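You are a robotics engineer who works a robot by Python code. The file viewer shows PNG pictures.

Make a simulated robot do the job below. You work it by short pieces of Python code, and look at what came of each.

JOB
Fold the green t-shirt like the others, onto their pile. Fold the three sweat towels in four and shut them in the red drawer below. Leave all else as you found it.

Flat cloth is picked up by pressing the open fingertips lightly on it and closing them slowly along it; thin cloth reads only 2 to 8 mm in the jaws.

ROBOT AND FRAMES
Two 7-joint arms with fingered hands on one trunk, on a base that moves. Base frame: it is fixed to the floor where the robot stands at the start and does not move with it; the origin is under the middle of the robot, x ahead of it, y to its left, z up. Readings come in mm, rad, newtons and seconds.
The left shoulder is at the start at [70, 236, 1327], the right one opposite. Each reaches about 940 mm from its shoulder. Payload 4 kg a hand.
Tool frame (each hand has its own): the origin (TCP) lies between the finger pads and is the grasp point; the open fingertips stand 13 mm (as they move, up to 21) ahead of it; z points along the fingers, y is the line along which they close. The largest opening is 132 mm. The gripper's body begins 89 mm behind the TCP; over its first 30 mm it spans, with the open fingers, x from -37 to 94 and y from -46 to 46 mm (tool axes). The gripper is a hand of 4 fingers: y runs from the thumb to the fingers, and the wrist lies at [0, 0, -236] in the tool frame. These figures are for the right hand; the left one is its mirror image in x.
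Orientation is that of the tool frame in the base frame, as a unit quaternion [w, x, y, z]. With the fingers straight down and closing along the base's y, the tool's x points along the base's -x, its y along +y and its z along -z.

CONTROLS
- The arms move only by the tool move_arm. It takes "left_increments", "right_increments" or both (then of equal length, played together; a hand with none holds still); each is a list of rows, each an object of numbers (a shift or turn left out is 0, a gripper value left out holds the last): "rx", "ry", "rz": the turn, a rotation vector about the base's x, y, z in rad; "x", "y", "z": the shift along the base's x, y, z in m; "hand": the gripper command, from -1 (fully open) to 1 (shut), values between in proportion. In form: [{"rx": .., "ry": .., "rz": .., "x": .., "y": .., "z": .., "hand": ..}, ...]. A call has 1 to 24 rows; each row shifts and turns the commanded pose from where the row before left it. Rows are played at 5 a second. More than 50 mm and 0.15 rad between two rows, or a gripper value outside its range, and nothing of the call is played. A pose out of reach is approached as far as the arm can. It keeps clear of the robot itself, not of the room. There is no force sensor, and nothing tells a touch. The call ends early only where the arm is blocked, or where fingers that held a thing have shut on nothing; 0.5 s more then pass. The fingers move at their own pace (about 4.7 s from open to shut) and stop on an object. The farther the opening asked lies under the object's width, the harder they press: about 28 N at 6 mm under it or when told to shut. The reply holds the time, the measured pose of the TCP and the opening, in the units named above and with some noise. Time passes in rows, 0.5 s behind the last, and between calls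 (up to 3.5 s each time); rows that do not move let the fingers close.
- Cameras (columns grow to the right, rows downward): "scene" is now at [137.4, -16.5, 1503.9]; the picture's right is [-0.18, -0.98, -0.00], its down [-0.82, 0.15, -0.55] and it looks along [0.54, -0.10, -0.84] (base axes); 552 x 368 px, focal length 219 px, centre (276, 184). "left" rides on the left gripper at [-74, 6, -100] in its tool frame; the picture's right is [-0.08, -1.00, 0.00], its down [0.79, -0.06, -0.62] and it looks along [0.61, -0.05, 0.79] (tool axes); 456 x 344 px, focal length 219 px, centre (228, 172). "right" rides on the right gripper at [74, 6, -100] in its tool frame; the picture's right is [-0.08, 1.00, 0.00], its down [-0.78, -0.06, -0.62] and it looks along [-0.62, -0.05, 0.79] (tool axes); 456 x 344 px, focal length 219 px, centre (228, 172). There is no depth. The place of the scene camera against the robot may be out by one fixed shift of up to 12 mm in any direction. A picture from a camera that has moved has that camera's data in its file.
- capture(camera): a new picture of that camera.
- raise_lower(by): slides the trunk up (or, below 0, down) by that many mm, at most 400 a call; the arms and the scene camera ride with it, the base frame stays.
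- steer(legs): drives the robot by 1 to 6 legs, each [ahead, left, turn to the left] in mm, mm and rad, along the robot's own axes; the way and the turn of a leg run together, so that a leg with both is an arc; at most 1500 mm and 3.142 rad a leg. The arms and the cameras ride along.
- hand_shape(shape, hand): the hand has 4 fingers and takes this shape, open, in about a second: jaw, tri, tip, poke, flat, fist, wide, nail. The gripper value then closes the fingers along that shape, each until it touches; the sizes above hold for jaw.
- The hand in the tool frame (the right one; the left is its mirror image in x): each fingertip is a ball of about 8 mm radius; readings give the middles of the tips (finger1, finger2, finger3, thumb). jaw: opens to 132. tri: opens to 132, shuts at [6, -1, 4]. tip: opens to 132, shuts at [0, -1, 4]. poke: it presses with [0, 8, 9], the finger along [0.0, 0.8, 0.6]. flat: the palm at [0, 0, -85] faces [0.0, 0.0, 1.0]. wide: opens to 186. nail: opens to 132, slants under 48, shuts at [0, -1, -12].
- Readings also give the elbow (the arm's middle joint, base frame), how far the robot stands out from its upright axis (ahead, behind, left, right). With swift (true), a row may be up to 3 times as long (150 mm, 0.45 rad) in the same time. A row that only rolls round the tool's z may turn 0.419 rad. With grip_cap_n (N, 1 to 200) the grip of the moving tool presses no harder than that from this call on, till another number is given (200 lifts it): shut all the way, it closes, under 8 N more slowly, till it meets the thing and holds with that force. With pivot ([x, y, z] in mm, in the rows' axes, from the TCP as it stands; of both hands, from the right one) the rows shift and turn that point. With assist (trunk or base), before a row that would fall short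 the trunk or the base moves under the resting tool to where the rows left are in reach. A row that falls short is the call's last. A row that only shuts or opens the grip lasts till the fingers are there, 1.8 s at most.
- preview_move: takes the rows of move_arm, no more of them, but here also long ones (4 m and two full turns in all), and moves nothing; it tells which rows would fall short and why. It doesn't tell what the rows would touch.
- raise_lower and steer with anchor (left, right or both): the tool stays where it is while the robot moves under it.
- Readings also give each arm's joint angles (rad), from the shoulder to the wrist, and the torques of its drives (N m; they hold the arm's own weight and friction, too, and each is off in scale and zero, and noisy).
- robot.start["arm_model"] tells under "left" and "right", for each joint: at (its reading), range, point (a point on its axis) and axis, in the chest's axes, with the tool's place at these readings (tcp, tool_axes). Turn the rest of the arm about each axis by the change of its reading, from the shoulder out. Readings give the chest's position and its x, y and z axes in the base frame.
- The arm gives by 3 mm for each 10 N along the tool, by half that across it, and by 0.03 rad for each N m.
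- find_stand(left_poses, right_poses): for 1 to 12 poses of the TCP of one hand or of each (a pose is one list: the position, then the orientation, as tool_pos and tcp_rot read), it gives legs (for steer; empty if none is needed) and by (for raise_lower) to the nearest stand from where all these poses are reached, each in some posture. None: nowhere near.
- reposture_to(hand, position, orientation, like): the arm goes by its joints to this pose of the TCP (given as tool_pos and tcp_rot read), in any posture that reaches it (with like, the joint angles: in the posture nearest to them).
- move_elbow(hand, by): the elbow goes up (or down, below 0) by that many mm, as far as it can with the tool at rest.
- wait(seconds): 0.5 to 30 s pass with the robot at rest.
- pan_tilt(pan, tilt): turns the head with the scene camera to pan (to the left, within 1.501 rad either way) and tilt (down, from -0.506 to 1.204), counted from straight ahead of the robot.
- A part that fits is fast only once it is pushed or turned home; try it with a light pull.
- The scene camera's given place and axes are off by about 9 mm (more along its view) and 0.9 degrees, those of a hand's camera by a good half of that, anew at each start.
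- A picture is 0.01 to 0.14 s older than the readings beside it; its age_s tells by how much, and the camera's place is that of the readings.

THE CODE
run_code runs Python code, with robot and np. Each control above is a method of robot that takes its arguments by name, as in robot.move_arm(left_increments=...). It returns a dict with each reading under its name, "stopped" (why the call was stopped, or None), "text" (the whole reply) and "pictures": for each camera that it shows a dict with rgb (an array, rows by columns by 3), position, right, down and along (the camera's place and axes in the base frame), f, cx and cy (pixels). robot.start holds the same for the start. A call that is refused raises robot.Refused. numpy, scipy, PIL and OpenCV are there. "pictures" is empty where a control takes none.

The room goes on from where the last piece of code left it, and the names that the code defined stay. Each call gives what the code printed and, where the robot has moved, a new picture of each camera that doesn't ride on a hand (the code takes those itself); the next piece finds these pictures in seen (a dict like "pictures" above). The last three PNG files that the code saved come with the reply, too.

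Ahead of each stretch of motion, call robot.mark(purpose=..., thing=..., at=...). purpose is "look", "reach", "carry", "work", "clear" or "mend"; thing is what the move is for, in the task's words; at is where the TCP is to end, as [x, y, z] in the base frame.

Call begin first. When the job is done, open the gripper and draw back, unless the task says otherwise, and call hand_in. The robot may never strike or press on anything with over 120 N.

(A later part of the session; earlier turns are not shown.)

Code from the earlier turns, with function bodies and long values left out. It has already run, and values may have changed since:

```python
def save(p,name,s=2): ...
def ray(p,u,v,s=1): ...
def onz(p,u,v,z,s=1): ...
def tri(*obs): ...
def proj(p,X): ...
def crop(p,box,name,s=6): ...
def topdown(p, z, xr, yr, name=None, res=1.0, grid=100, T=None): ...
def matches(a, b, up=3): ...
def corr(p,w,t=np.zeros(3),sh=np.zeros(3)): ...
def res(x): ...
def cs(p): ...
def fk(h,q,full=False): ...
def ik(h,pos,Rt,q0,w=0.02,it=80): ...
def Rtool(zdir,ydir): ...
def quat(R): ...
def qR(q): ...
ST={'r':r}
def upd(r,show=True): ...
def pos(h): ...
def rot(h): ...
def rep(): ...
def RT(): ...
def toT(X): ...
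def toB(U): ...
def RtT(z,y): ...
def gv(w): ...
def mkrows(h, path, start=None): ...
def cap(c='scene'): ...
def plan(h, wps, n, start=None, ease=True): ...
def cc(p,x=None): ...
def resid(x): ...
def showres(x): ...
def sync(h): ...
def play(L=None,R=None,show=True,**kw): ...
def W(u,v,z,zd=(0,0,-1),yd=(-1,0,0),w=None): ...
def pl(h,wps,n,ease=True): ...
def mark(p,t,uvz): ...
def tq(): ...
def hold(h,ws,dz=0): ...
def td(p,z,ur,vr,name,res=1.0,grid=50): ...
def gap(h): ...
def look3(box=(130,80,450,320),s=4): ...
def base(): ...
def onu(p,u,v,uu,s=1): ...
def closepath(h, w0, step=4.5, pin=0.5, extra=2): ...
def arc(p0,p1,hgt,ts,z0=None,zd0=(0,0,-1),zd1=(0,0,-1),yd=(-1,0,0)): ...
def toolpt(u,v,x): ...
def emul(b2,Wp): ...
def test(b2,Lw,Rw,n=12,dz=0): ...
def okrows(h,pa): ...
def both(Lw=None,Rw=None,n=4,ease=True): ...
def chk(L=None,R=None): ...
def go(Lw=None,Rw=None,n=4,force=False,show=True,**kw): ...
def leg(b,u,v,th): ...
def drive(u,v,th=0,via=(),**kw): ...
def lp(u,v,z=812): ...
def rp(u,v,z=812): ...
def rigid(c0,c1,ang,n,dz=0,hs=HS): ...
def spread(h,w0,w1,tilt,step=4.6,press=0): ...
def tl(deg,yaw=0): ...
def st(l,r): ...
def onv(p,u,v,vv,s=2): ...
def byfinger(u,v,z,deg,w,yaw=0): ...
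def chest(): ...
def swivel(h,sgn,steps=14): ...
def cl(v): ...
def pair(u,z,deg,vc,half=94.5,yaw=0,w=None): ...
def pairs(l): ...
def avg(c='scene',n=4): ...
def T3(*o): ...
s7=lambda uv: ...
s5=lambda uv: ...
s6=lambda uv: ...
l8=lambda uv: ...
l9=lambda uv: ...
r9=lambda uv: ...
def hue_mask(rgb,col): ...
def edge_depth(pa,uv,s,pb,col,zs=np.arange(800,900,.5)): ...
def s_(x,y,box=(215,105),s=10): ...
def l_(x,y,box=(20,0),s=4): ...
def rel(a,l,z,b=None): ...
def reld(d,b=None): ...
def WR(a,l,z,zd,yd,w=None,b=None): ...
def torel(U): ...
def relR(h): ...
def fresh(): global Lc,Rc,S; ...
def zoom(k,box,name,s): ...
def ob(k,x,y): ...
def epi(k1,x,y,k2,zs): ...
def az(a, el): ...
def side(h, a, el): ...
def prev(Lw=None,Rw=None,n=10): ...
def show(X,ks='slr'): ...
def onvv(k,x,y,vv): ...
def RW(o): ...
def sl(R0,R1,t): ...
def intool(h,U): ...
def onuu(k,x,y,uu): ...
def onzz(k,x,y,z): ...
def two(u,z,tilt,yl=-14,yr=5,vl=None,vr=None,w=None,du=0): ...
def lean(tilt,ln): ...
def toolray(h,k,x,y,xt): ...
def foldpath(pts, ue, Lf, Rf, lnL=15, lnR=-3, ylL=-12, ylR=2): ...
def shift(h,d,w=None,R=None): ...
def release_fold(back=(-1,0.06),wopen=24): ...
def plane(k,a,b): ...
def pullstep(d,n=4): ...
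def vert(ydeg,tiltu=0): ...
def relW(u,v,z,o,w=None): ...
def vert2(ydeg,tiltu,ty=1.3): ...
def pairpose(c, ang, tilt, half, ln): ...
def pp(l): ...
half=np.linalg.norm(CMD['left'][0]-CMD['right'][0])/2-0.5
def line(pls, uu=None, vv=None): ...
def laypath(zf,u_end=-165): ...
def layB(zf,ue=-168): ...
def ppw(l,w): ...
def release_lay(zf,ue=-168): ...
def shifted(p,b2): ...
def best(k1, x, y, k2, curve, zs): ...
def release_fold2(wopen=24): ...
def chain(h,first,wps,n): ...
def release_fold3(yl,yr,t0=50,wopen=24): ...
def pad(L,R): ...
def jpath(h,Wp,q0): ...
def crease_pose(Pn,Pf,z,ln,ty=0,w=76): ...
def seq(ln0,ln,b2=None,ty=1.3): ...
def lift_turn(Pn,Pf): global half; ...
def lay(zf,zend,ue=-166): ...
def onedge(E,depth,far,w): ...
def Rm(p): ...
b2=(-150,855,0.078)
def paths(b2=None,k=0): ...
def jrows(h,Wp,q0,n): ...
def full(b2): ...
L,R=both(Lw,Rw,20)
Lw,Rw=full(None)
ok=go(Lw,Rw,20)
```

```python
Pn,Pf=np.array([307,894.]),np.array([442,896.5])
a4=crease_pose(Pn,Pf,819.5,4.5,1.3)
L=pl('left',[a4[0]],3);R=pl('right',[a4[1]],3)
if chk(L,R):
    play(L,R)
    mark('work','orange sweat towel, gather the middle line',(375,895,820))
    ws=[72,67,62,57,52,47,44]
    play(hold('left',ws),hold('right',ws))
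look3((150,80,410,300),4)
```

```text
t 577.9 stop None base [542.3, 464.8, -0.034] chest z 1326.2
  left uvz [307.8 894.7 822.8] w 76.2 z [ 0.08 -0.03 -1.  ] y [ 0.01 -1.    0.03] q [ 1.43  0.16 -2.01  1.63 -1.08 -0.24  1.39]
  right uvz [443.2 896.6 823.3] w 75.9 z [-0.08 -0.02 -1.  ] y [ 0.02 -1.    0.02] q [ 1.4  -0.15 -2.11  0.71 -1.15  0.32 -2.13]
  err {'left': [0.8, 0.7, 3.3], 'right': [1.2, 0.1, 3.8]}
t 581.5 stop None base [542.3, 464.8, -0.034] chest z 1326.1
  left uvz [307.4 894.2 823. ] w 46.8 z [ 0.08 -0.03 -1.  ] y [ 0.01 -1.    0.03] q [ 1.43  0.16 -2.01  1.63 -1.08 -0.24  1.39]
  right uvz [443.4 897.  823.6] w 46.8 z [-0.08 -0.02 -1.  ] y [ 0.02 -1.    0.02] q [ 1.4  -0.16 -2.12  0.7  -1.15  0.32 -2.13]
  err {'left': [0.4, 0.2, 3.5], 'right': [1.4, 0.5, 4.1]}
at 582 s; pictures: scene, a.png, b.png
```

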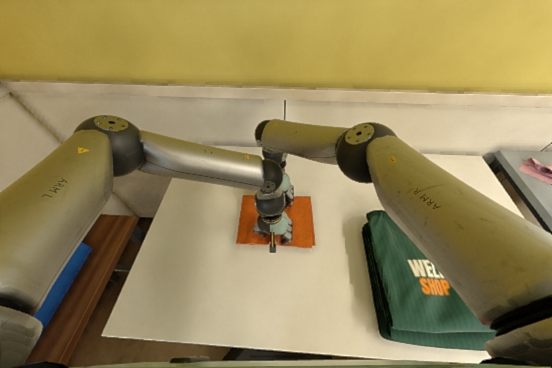

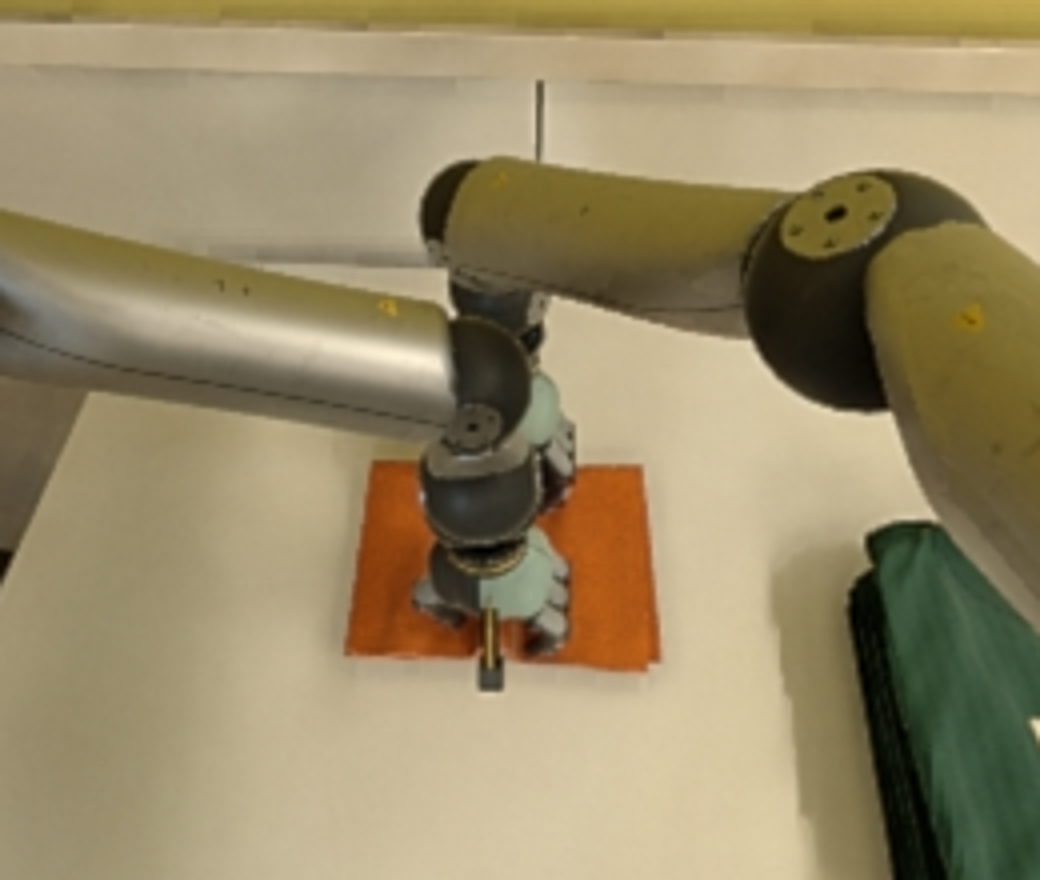

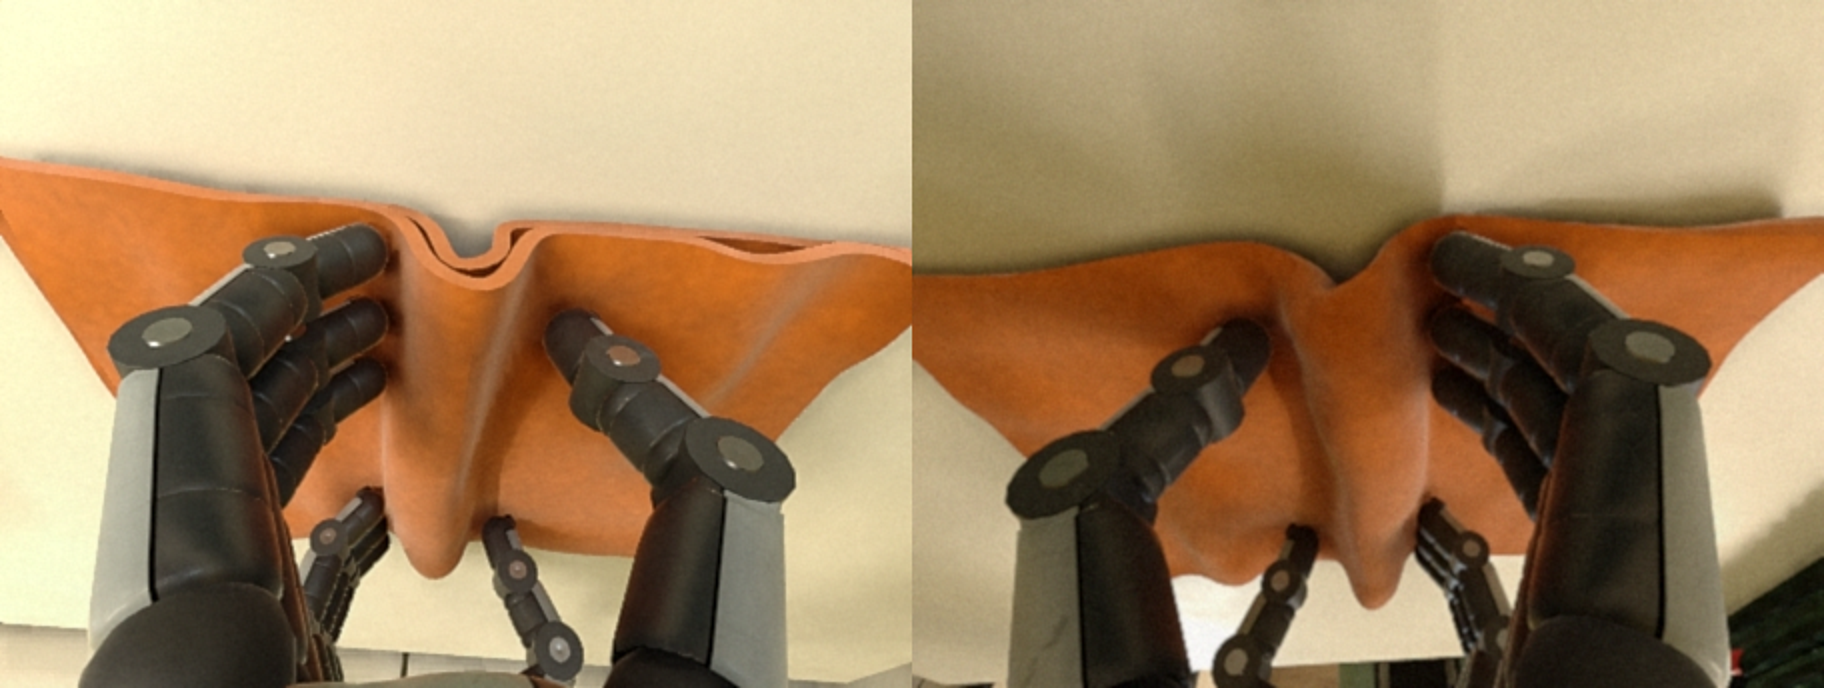

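```python
ws=[36,28,20,12,5,0,0,0]
play(hold('left',ws),hold('right',ws),show=False); print(gap('left'),gap('right'))
if min(gap('left'),gap('right'))>24:
    mark('work','orange sweat towel, second fold',rel(560,0,1040))
    ok=go(*lift_turn(Pn,Pf),n=17); print(ok,gap('left'),gap('right'))
look3((150,80,410,300),4)
```

```text
25.7 32.5
t 588.7 stop None base [542.3, 464.8, -0.034] chest z 1325.3
  left uvz [ 405.9  961.  1041.1] w 8.1 z [ 0.32 -0.15 -0.94] y [-0.95 -0.07 -0.31] q [ 1.94  0.48 -2.01  1.93 -0.99 -0.08 -0.17]
  right uvz [ 415.6  829.2 1041.4] w 15.1 z [ 0.3   0.2  -0.93] y [-0.95 -0.07 -0.31] q [ 1.72  0.56 -1.72  1.92 -1.22 -0.18 -0.25]
  err {'left': [0.8, -0.9, 1.1], 'right': [0.2, -0.4, 1.4]}
True 26.5 30.5
at 589 s; pictures: scene, a.png, b.png
```

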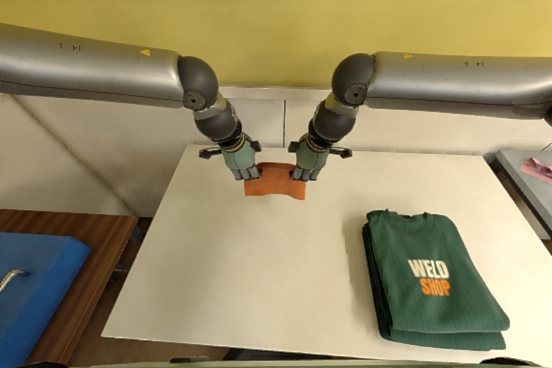

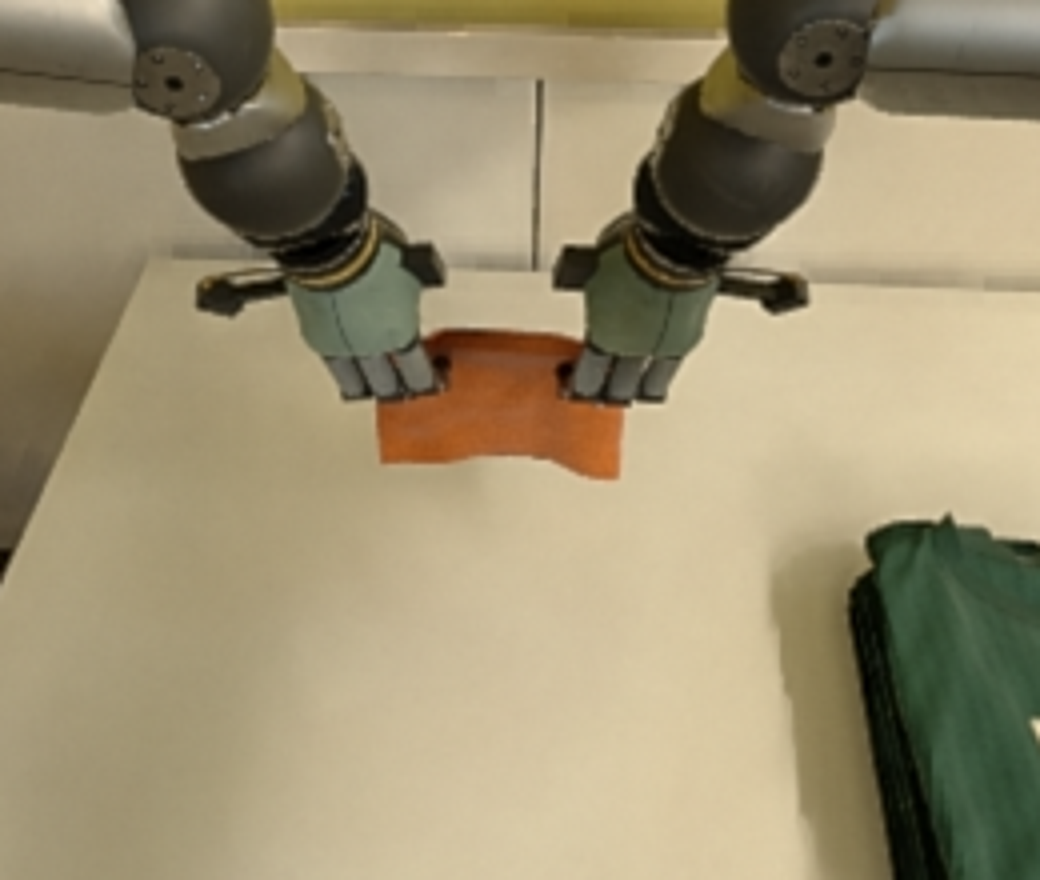

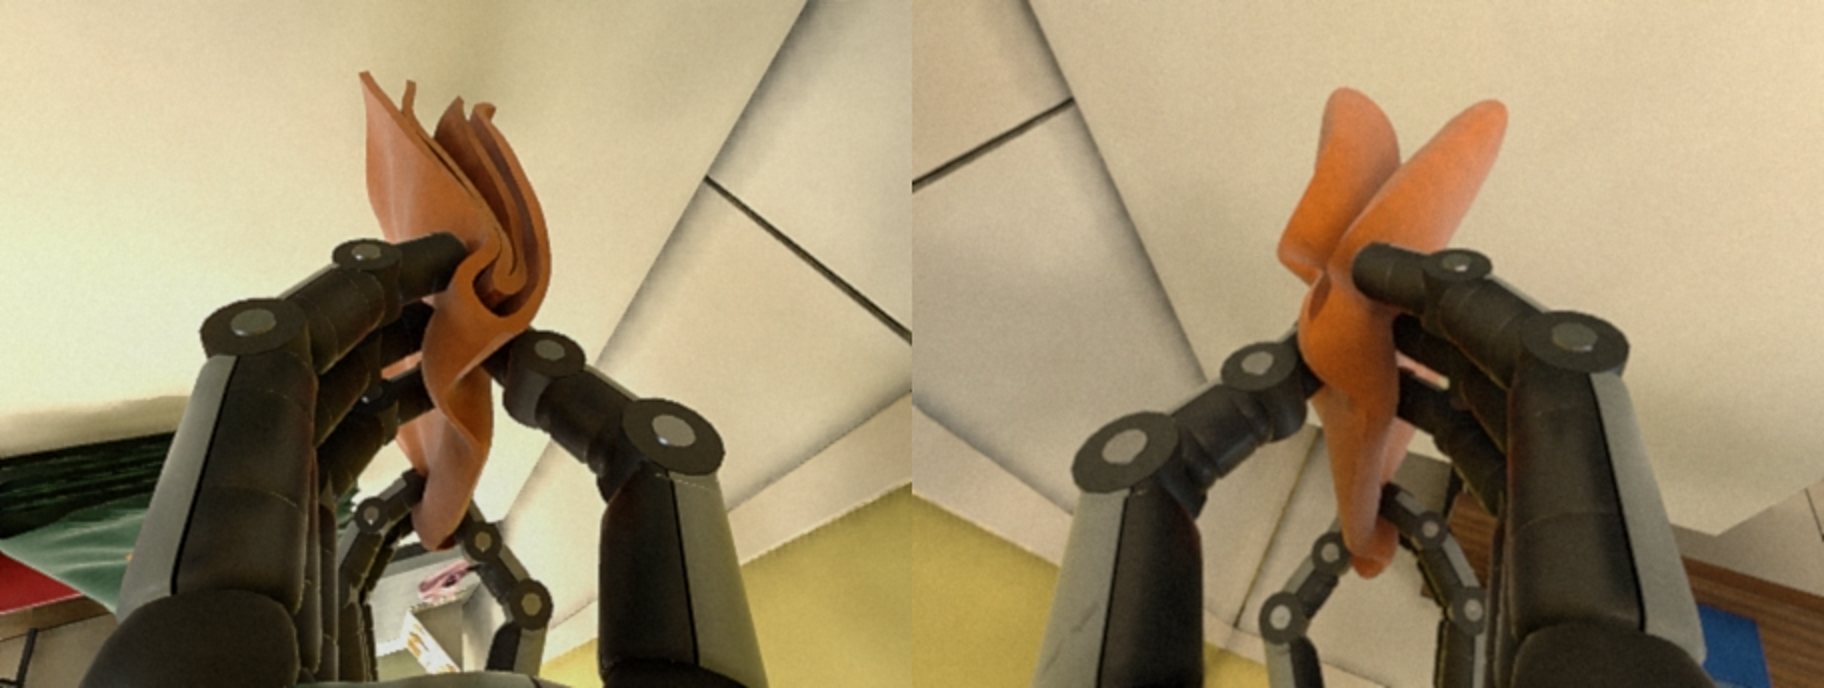

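```python
mark('carry','orange sweat towel',(-80,300,1040))
drive(-640,300,0,via=[(-540,770,0)])
print(gap('left'),gap('right'))
fresh(); zoom('s',(190,170,370,320),'a.png',6); zoom('l',(0,0,456,344),'b.png',3); zoom('r',(0,0,456,344),'c.png',3)
```

```text
t 593.9 stop None base [-11.0, -27.4, -0.109] chest z 1325.4
  left uvz [ -81.1  370.8 1040.1] w 7.6 z [ 0.31 -0.18 -0.93] y [-0.95 -0.   -0.31] q [ 1.94  0.48 -2.01  1.93 -0.99 -0.08 -0.17]
  right uvz [ -81.   238.8 1040.8] w 15.1 z [ 0.31  0.18 -0.93] y [-0.95 -0.   -0.31] q [ 1.72  0.56 -1.72  1.92 -1.22 -0.18 -0.25]
  base uv [-643.434  302.185    0.002]
26.5 30.5
at 594 s; pictures: scene, a.png, b.png, c.png
```

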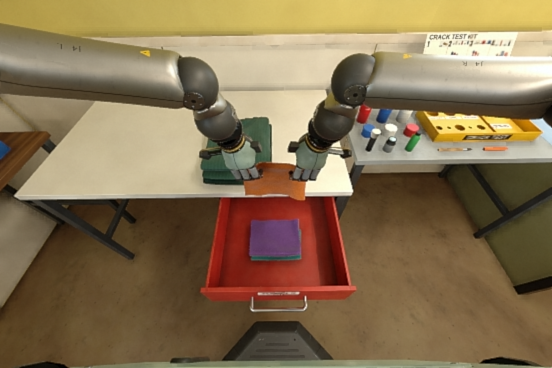

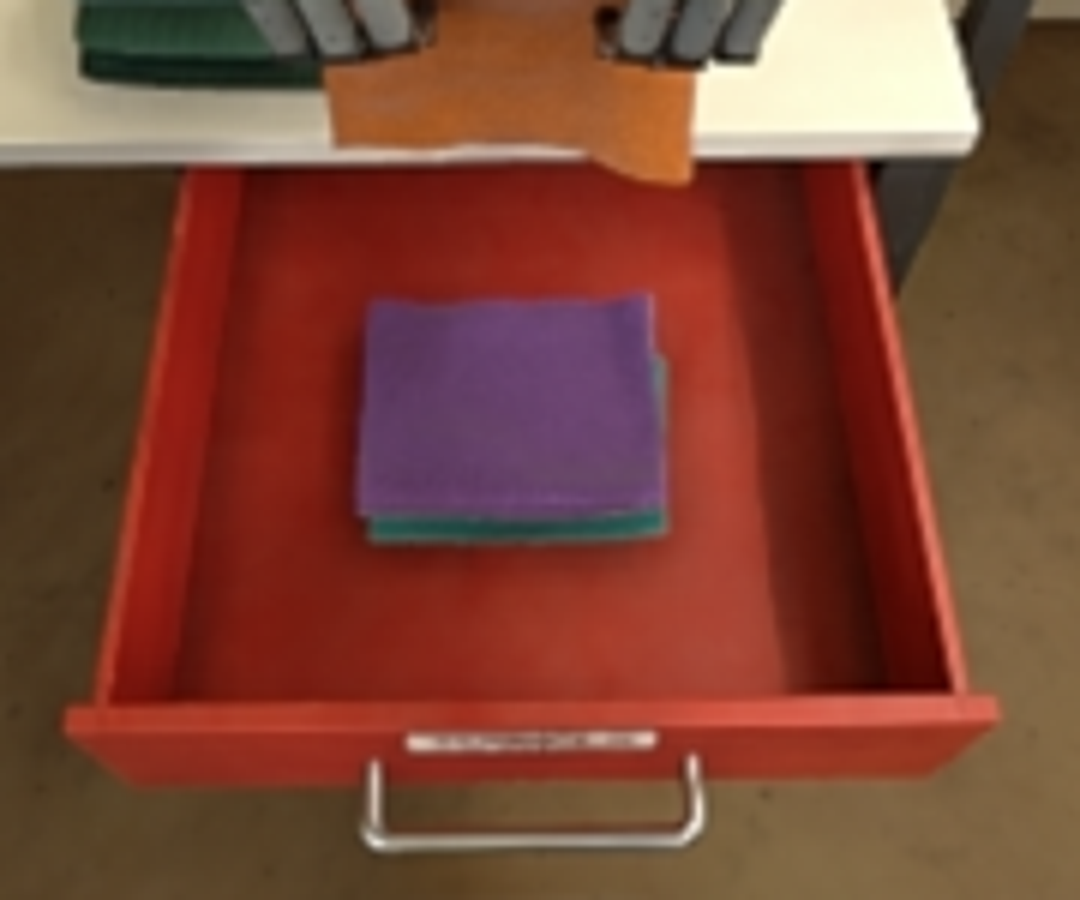

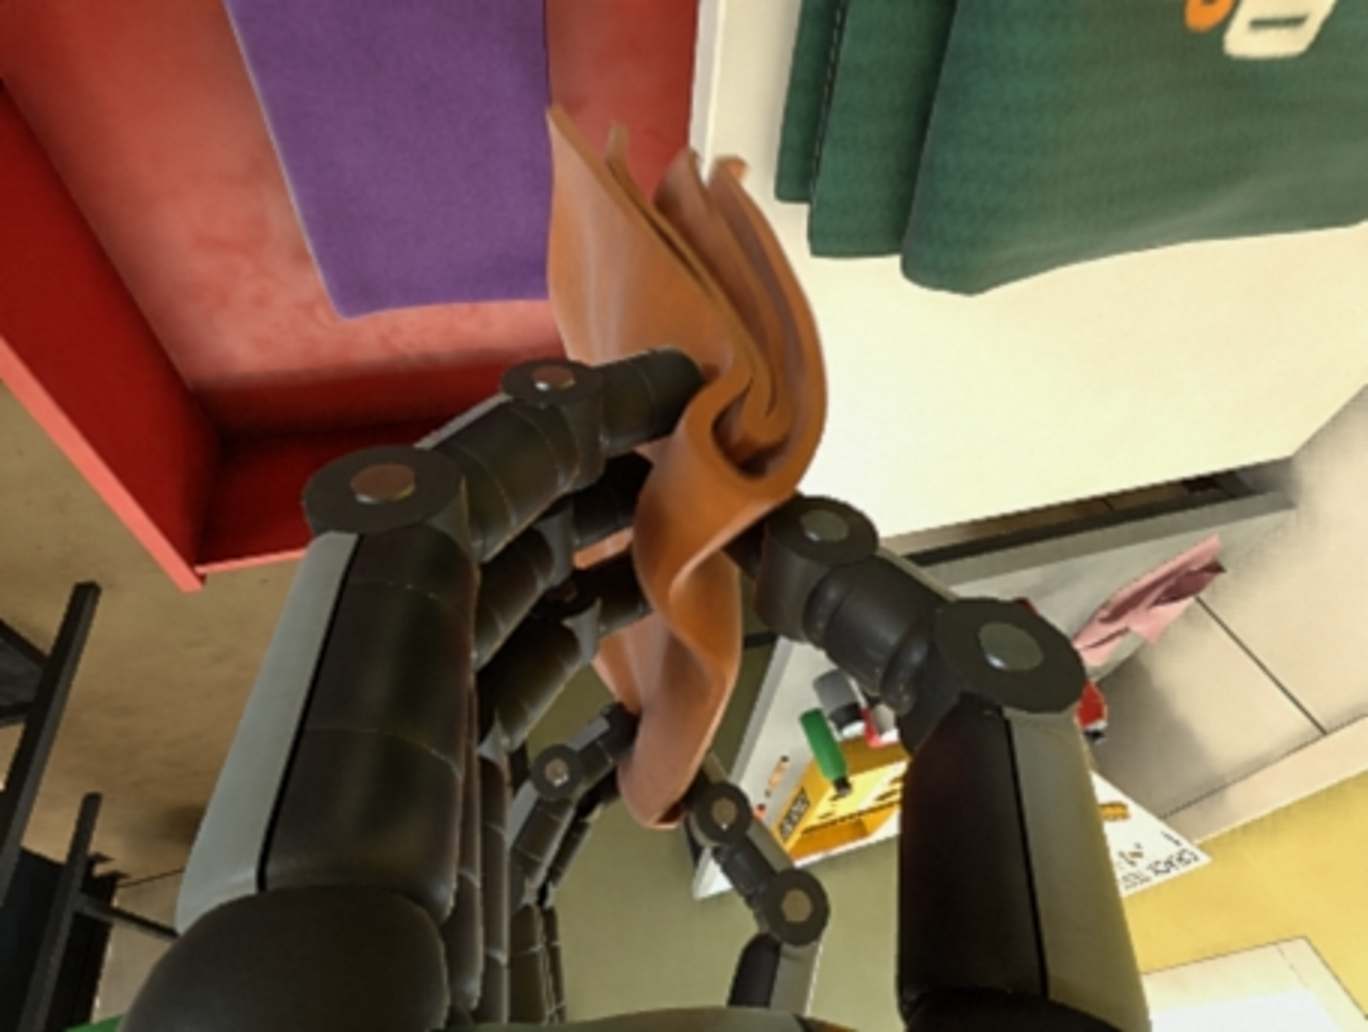

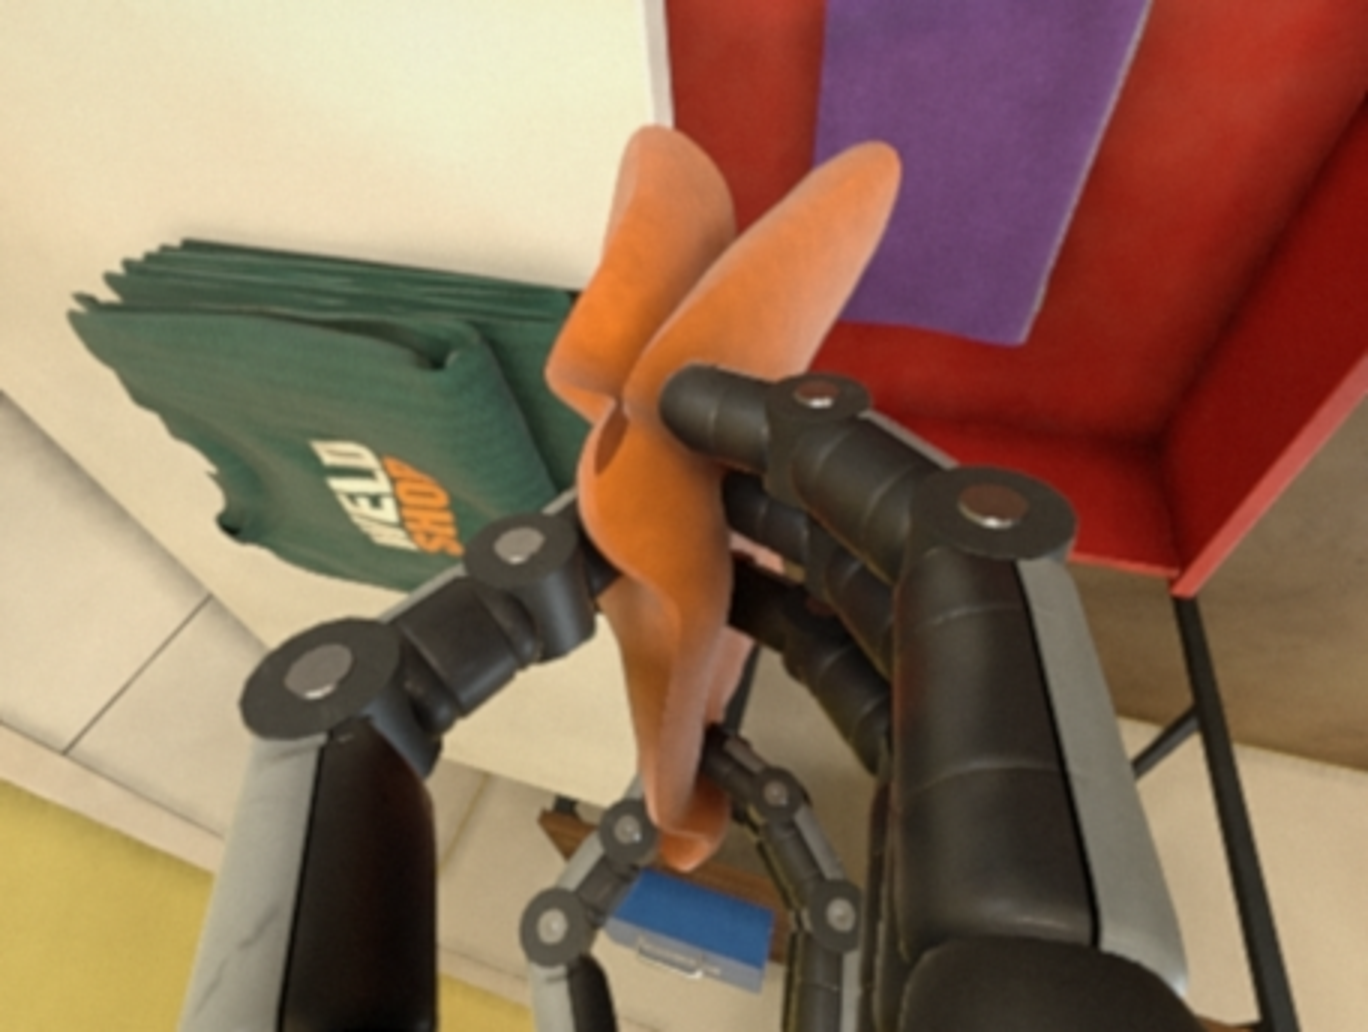

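```python
print('purple near L',T3(ob('r',1022,343),ob('s',360,508)),'near R',T3(ob('l',345,317),ob('s',660,508)))
print('far edge',best('l',548,40,'s',[(370,298),(500,302),(652,295)],(300,700)),best('r',824,60,'s',[(370,298),(500,302),(652,295)],(300,700)))
print('near edge',best('l',270,150,'s',[(358,505),(500,508),(662,505)],(300,700)),best('r',1100,150,'s',[(358,505),(500,508),(662,505)],(300,700)))
print('far corners',onzz('s',370,298,675),onzz('s',652,295,675))
print('table edge',onzz('s',100,145,804.5),onzz('s',800,133,804.5),onzz('r',645,20,804.5),onzz('l',715,20,804.5))
print('flap',T3(ob('l',553,108),ob('s',337,145)),T3(ob('r',885,145),ob('s',688,183)))
print(half)
```

```text
purple near L (array([-202.,  405.,  692.]), [0.6, 0.6]) near R (array([-201.,  212.,  693.]), [4.7, 4.7])
far edge (array([-53., 360., 686.]), np.float64(1.6)) (array([-56., 246., 691.]), np.float64(1.4))
near edge (array([-205.,  312.,  698.]), np.float64(0.5)) (array([-204.,  284.,  696.]), np.float64(0.7))
far corners [-46. 409. 675.] [-45. 209. 675.]
table edge [ -1. 577. 804.] [  4. 118. 804.] [  3. 204. 804.] [ -0. 396. 804.]
flap (array([-86., 401., 924.]), [0.6, 0.6]) (array([-104.,  210.,  912.]), [0.3, 0.3])
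66.31157308195388
at 594 s; pictures: none, as the robot has not moved
```

```python
vc=306
A,B=lay(683,693)
mark('carry','orange sweat towel, into the red drawer',(-166,vc,726))
r=prev(*pp(A+B),20)
if 'every row is in reach' in r:
    go(*pp(A),n=7,show=False); go(*pp(B),n=11)
print(gap('left'),gap('right'))
look3((170,170,390,350),5)
```

```text
20 ['every row is in reach']
t 599.2 stop None base [-11.1, -27.7, -0.109] chest z 1325.1
  left uvz [-167.1  368.4  726.7] w 6.7 z [ 0.58 -0.16 -0.8 ] y [-0.81  0.   -0.59] q [ 1.1   0.45 -2.24  1.73 -0.04 -0.97 -0.93]
  right uvz [-166.5  238.9  727. ] w 14.8 z [ 0.58  0.16 -0.8 ] y [-0.81 -0.   -0.59] q [ 1.1   0.46 -2.23  1.74 -0.04 -0.97 -0.94]
  err {'left': [-1.1, -4.0, 0.7], 'right': [-0.5, -0.8, 1.0]}
25.7 30.5
at 599 s; pictures: scene, a.png, b.png
```

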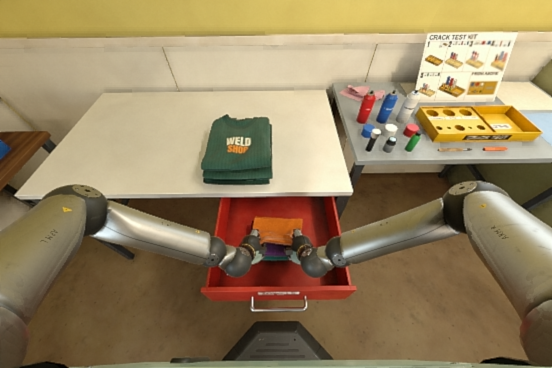

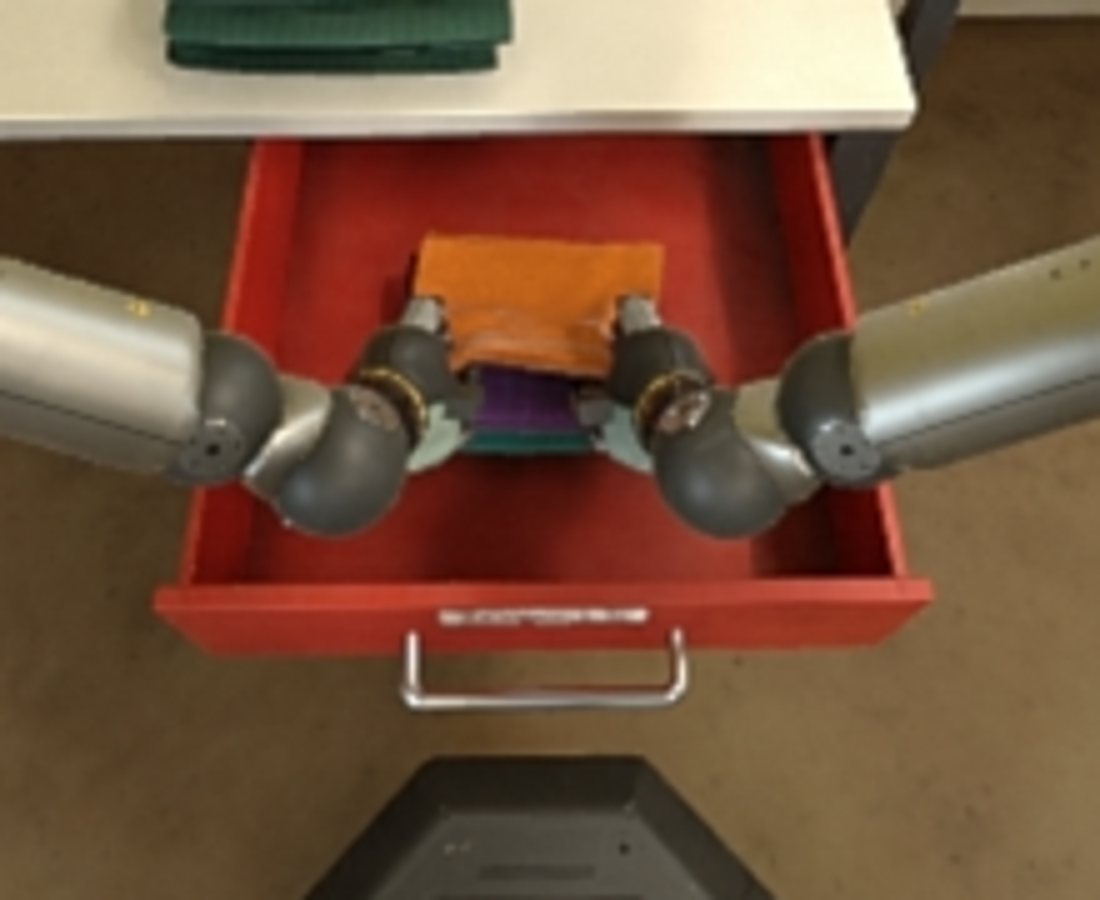

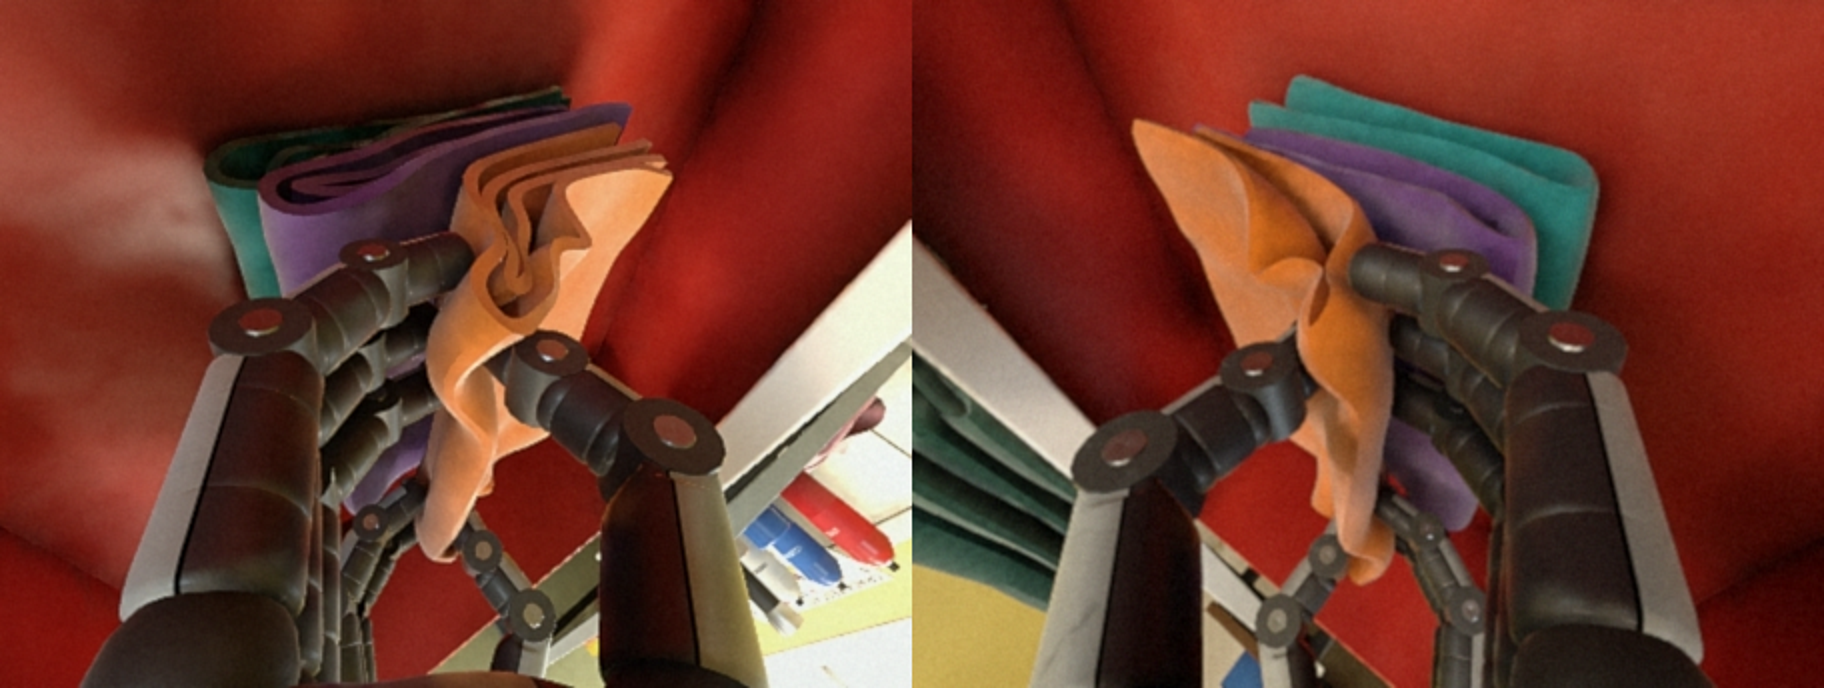

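```python
L,R=release_lay(697,-166)
mark('clear','orange sweat towel',(-191,vc,912))
if chk(L,R): play(L,R)
print(toT(ST['r']['left_elbow']),toT(ST['r']['right_elbow']))
look3((170,170,390,350),5)
```

```text
t 602.6 stop None base [-11.1, -27.7, -0.109] chest z 1324.6
  left uvz [-191.3  370.2  912.8] w 29.1 z [ 0.34 -0.16 -0.93] y [-0.94  0.   -0.34] q [ 1.31  0.57 -1.69  2.14 -1.27 -0.66 -0.14]
  right uvz [-191.5  237.1  911.8] w 29.4 z [ 0.34  0.16 -0.93] y [-0.94 -0.   -0.34] q [ 1.31  0.58 -1.69  2.14 -1.26 -0.66 -0.14]
  err {'left': [-0.3, -2.1, 0.8], 'right': [-0.5, -2.5, -0.2]}
[-275.325  701.72  1242.9  ] [-273.175  -94.844 1243.1  ]
at 603 s; pictures: scene, a.png, b.png
```

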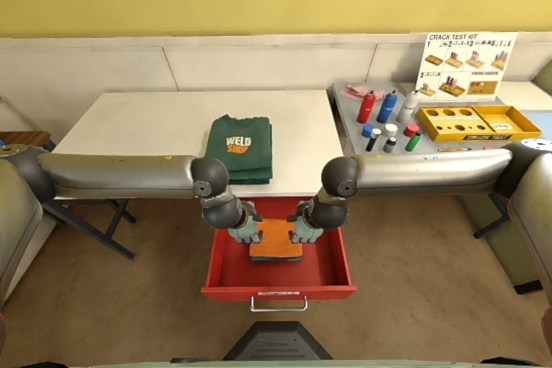

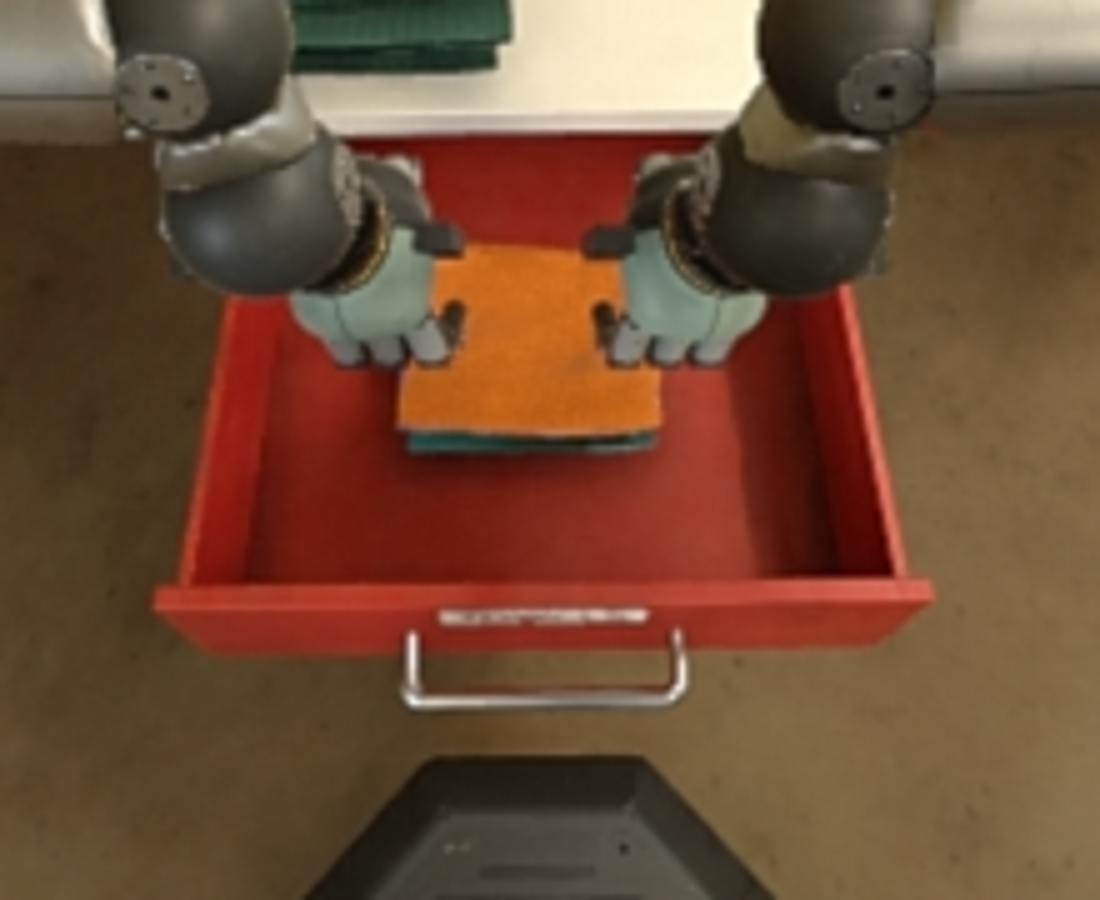

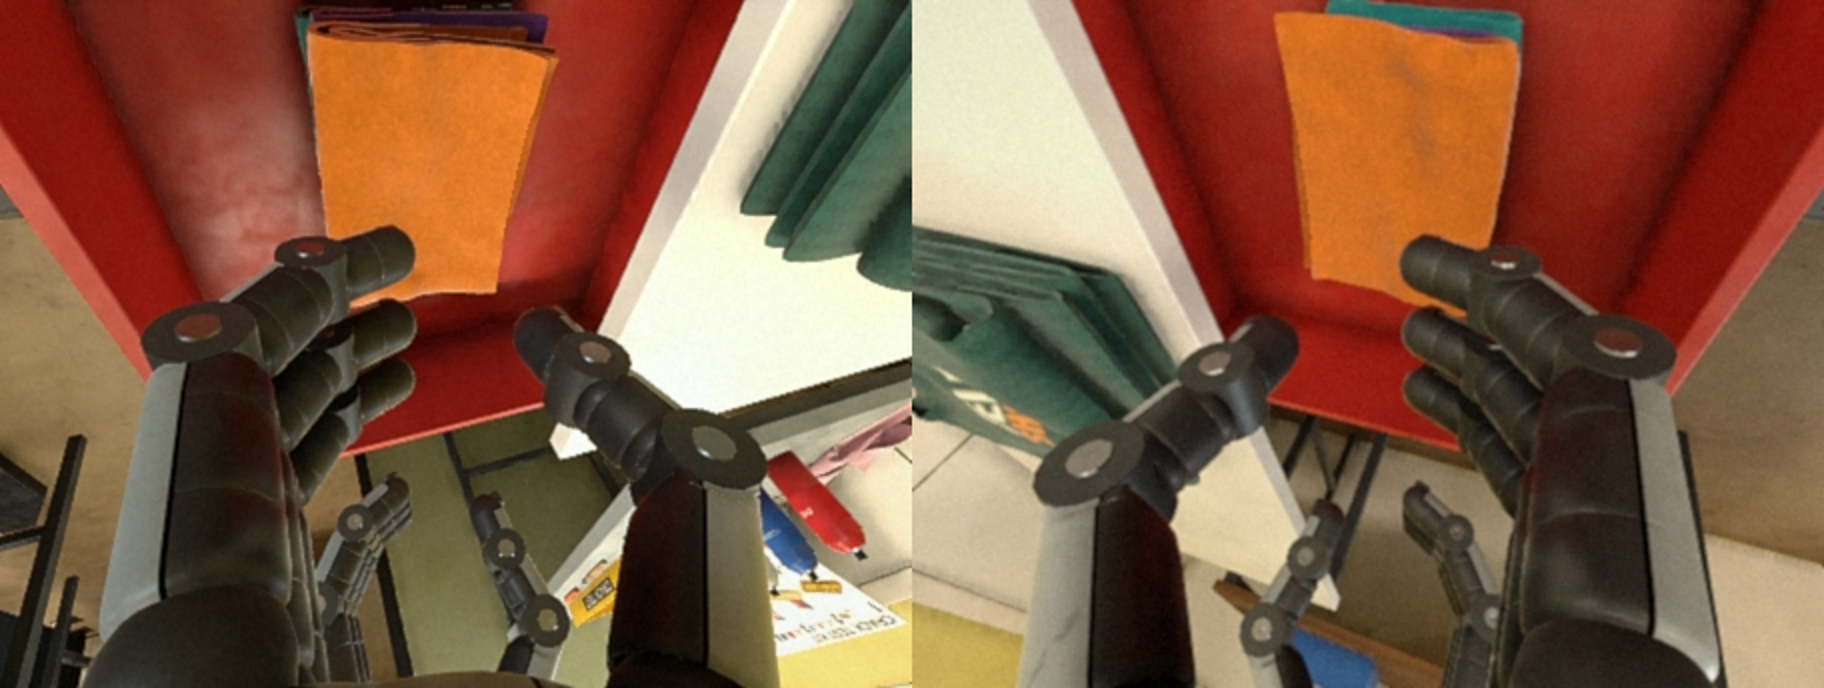

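```python
fresh(); zoom('s',(190,170,370,320),'a.png',6); zoom('l',(120,0,320,170),'b.png',5); zoom('r',(150,0,350,170),'c.png',5)
o=tl(50,0)
for v_ in (295,250):
    pf=np.array([-382,v_,687.])+4*o['zd']
    Rw=[W(-320,200,870,w=36,**tl(35,0)),W(-425,v_-20,800,w=36,**tl(46,0)),W(*(pf-50*o['zd']),w=36,**o),W(*pf,w=36,**o),W(*(pf+[352,0,0]),w=0,**o)]
    Lw=[W(-200,560,960,w=60,**lean(20,5))]
    print(v_); r=prev(Lw,Rw,22)
```

```text
295
22 ["right hand would fall short: row 5, 6, 7, 8, 9 (row 5: the arm would meet the robot's body; short by 17.0 mm and 0.035 rad; another posture of the arm reaches the last pose; with assist the robot looks for a place from which the rows are in reach)"]
250
22 ["right hand would fall short: row 5, 6, 7, 8, 9 (row 5: the arm would meet the robot's body; short by 15.0 mm and 0.035 rad; another posture of the arm reaches the last pose; with assist the robot looks for a place from which the rows are in reach)"]
at 603 s; pictures: scene, a.png, b.png, c.png
```

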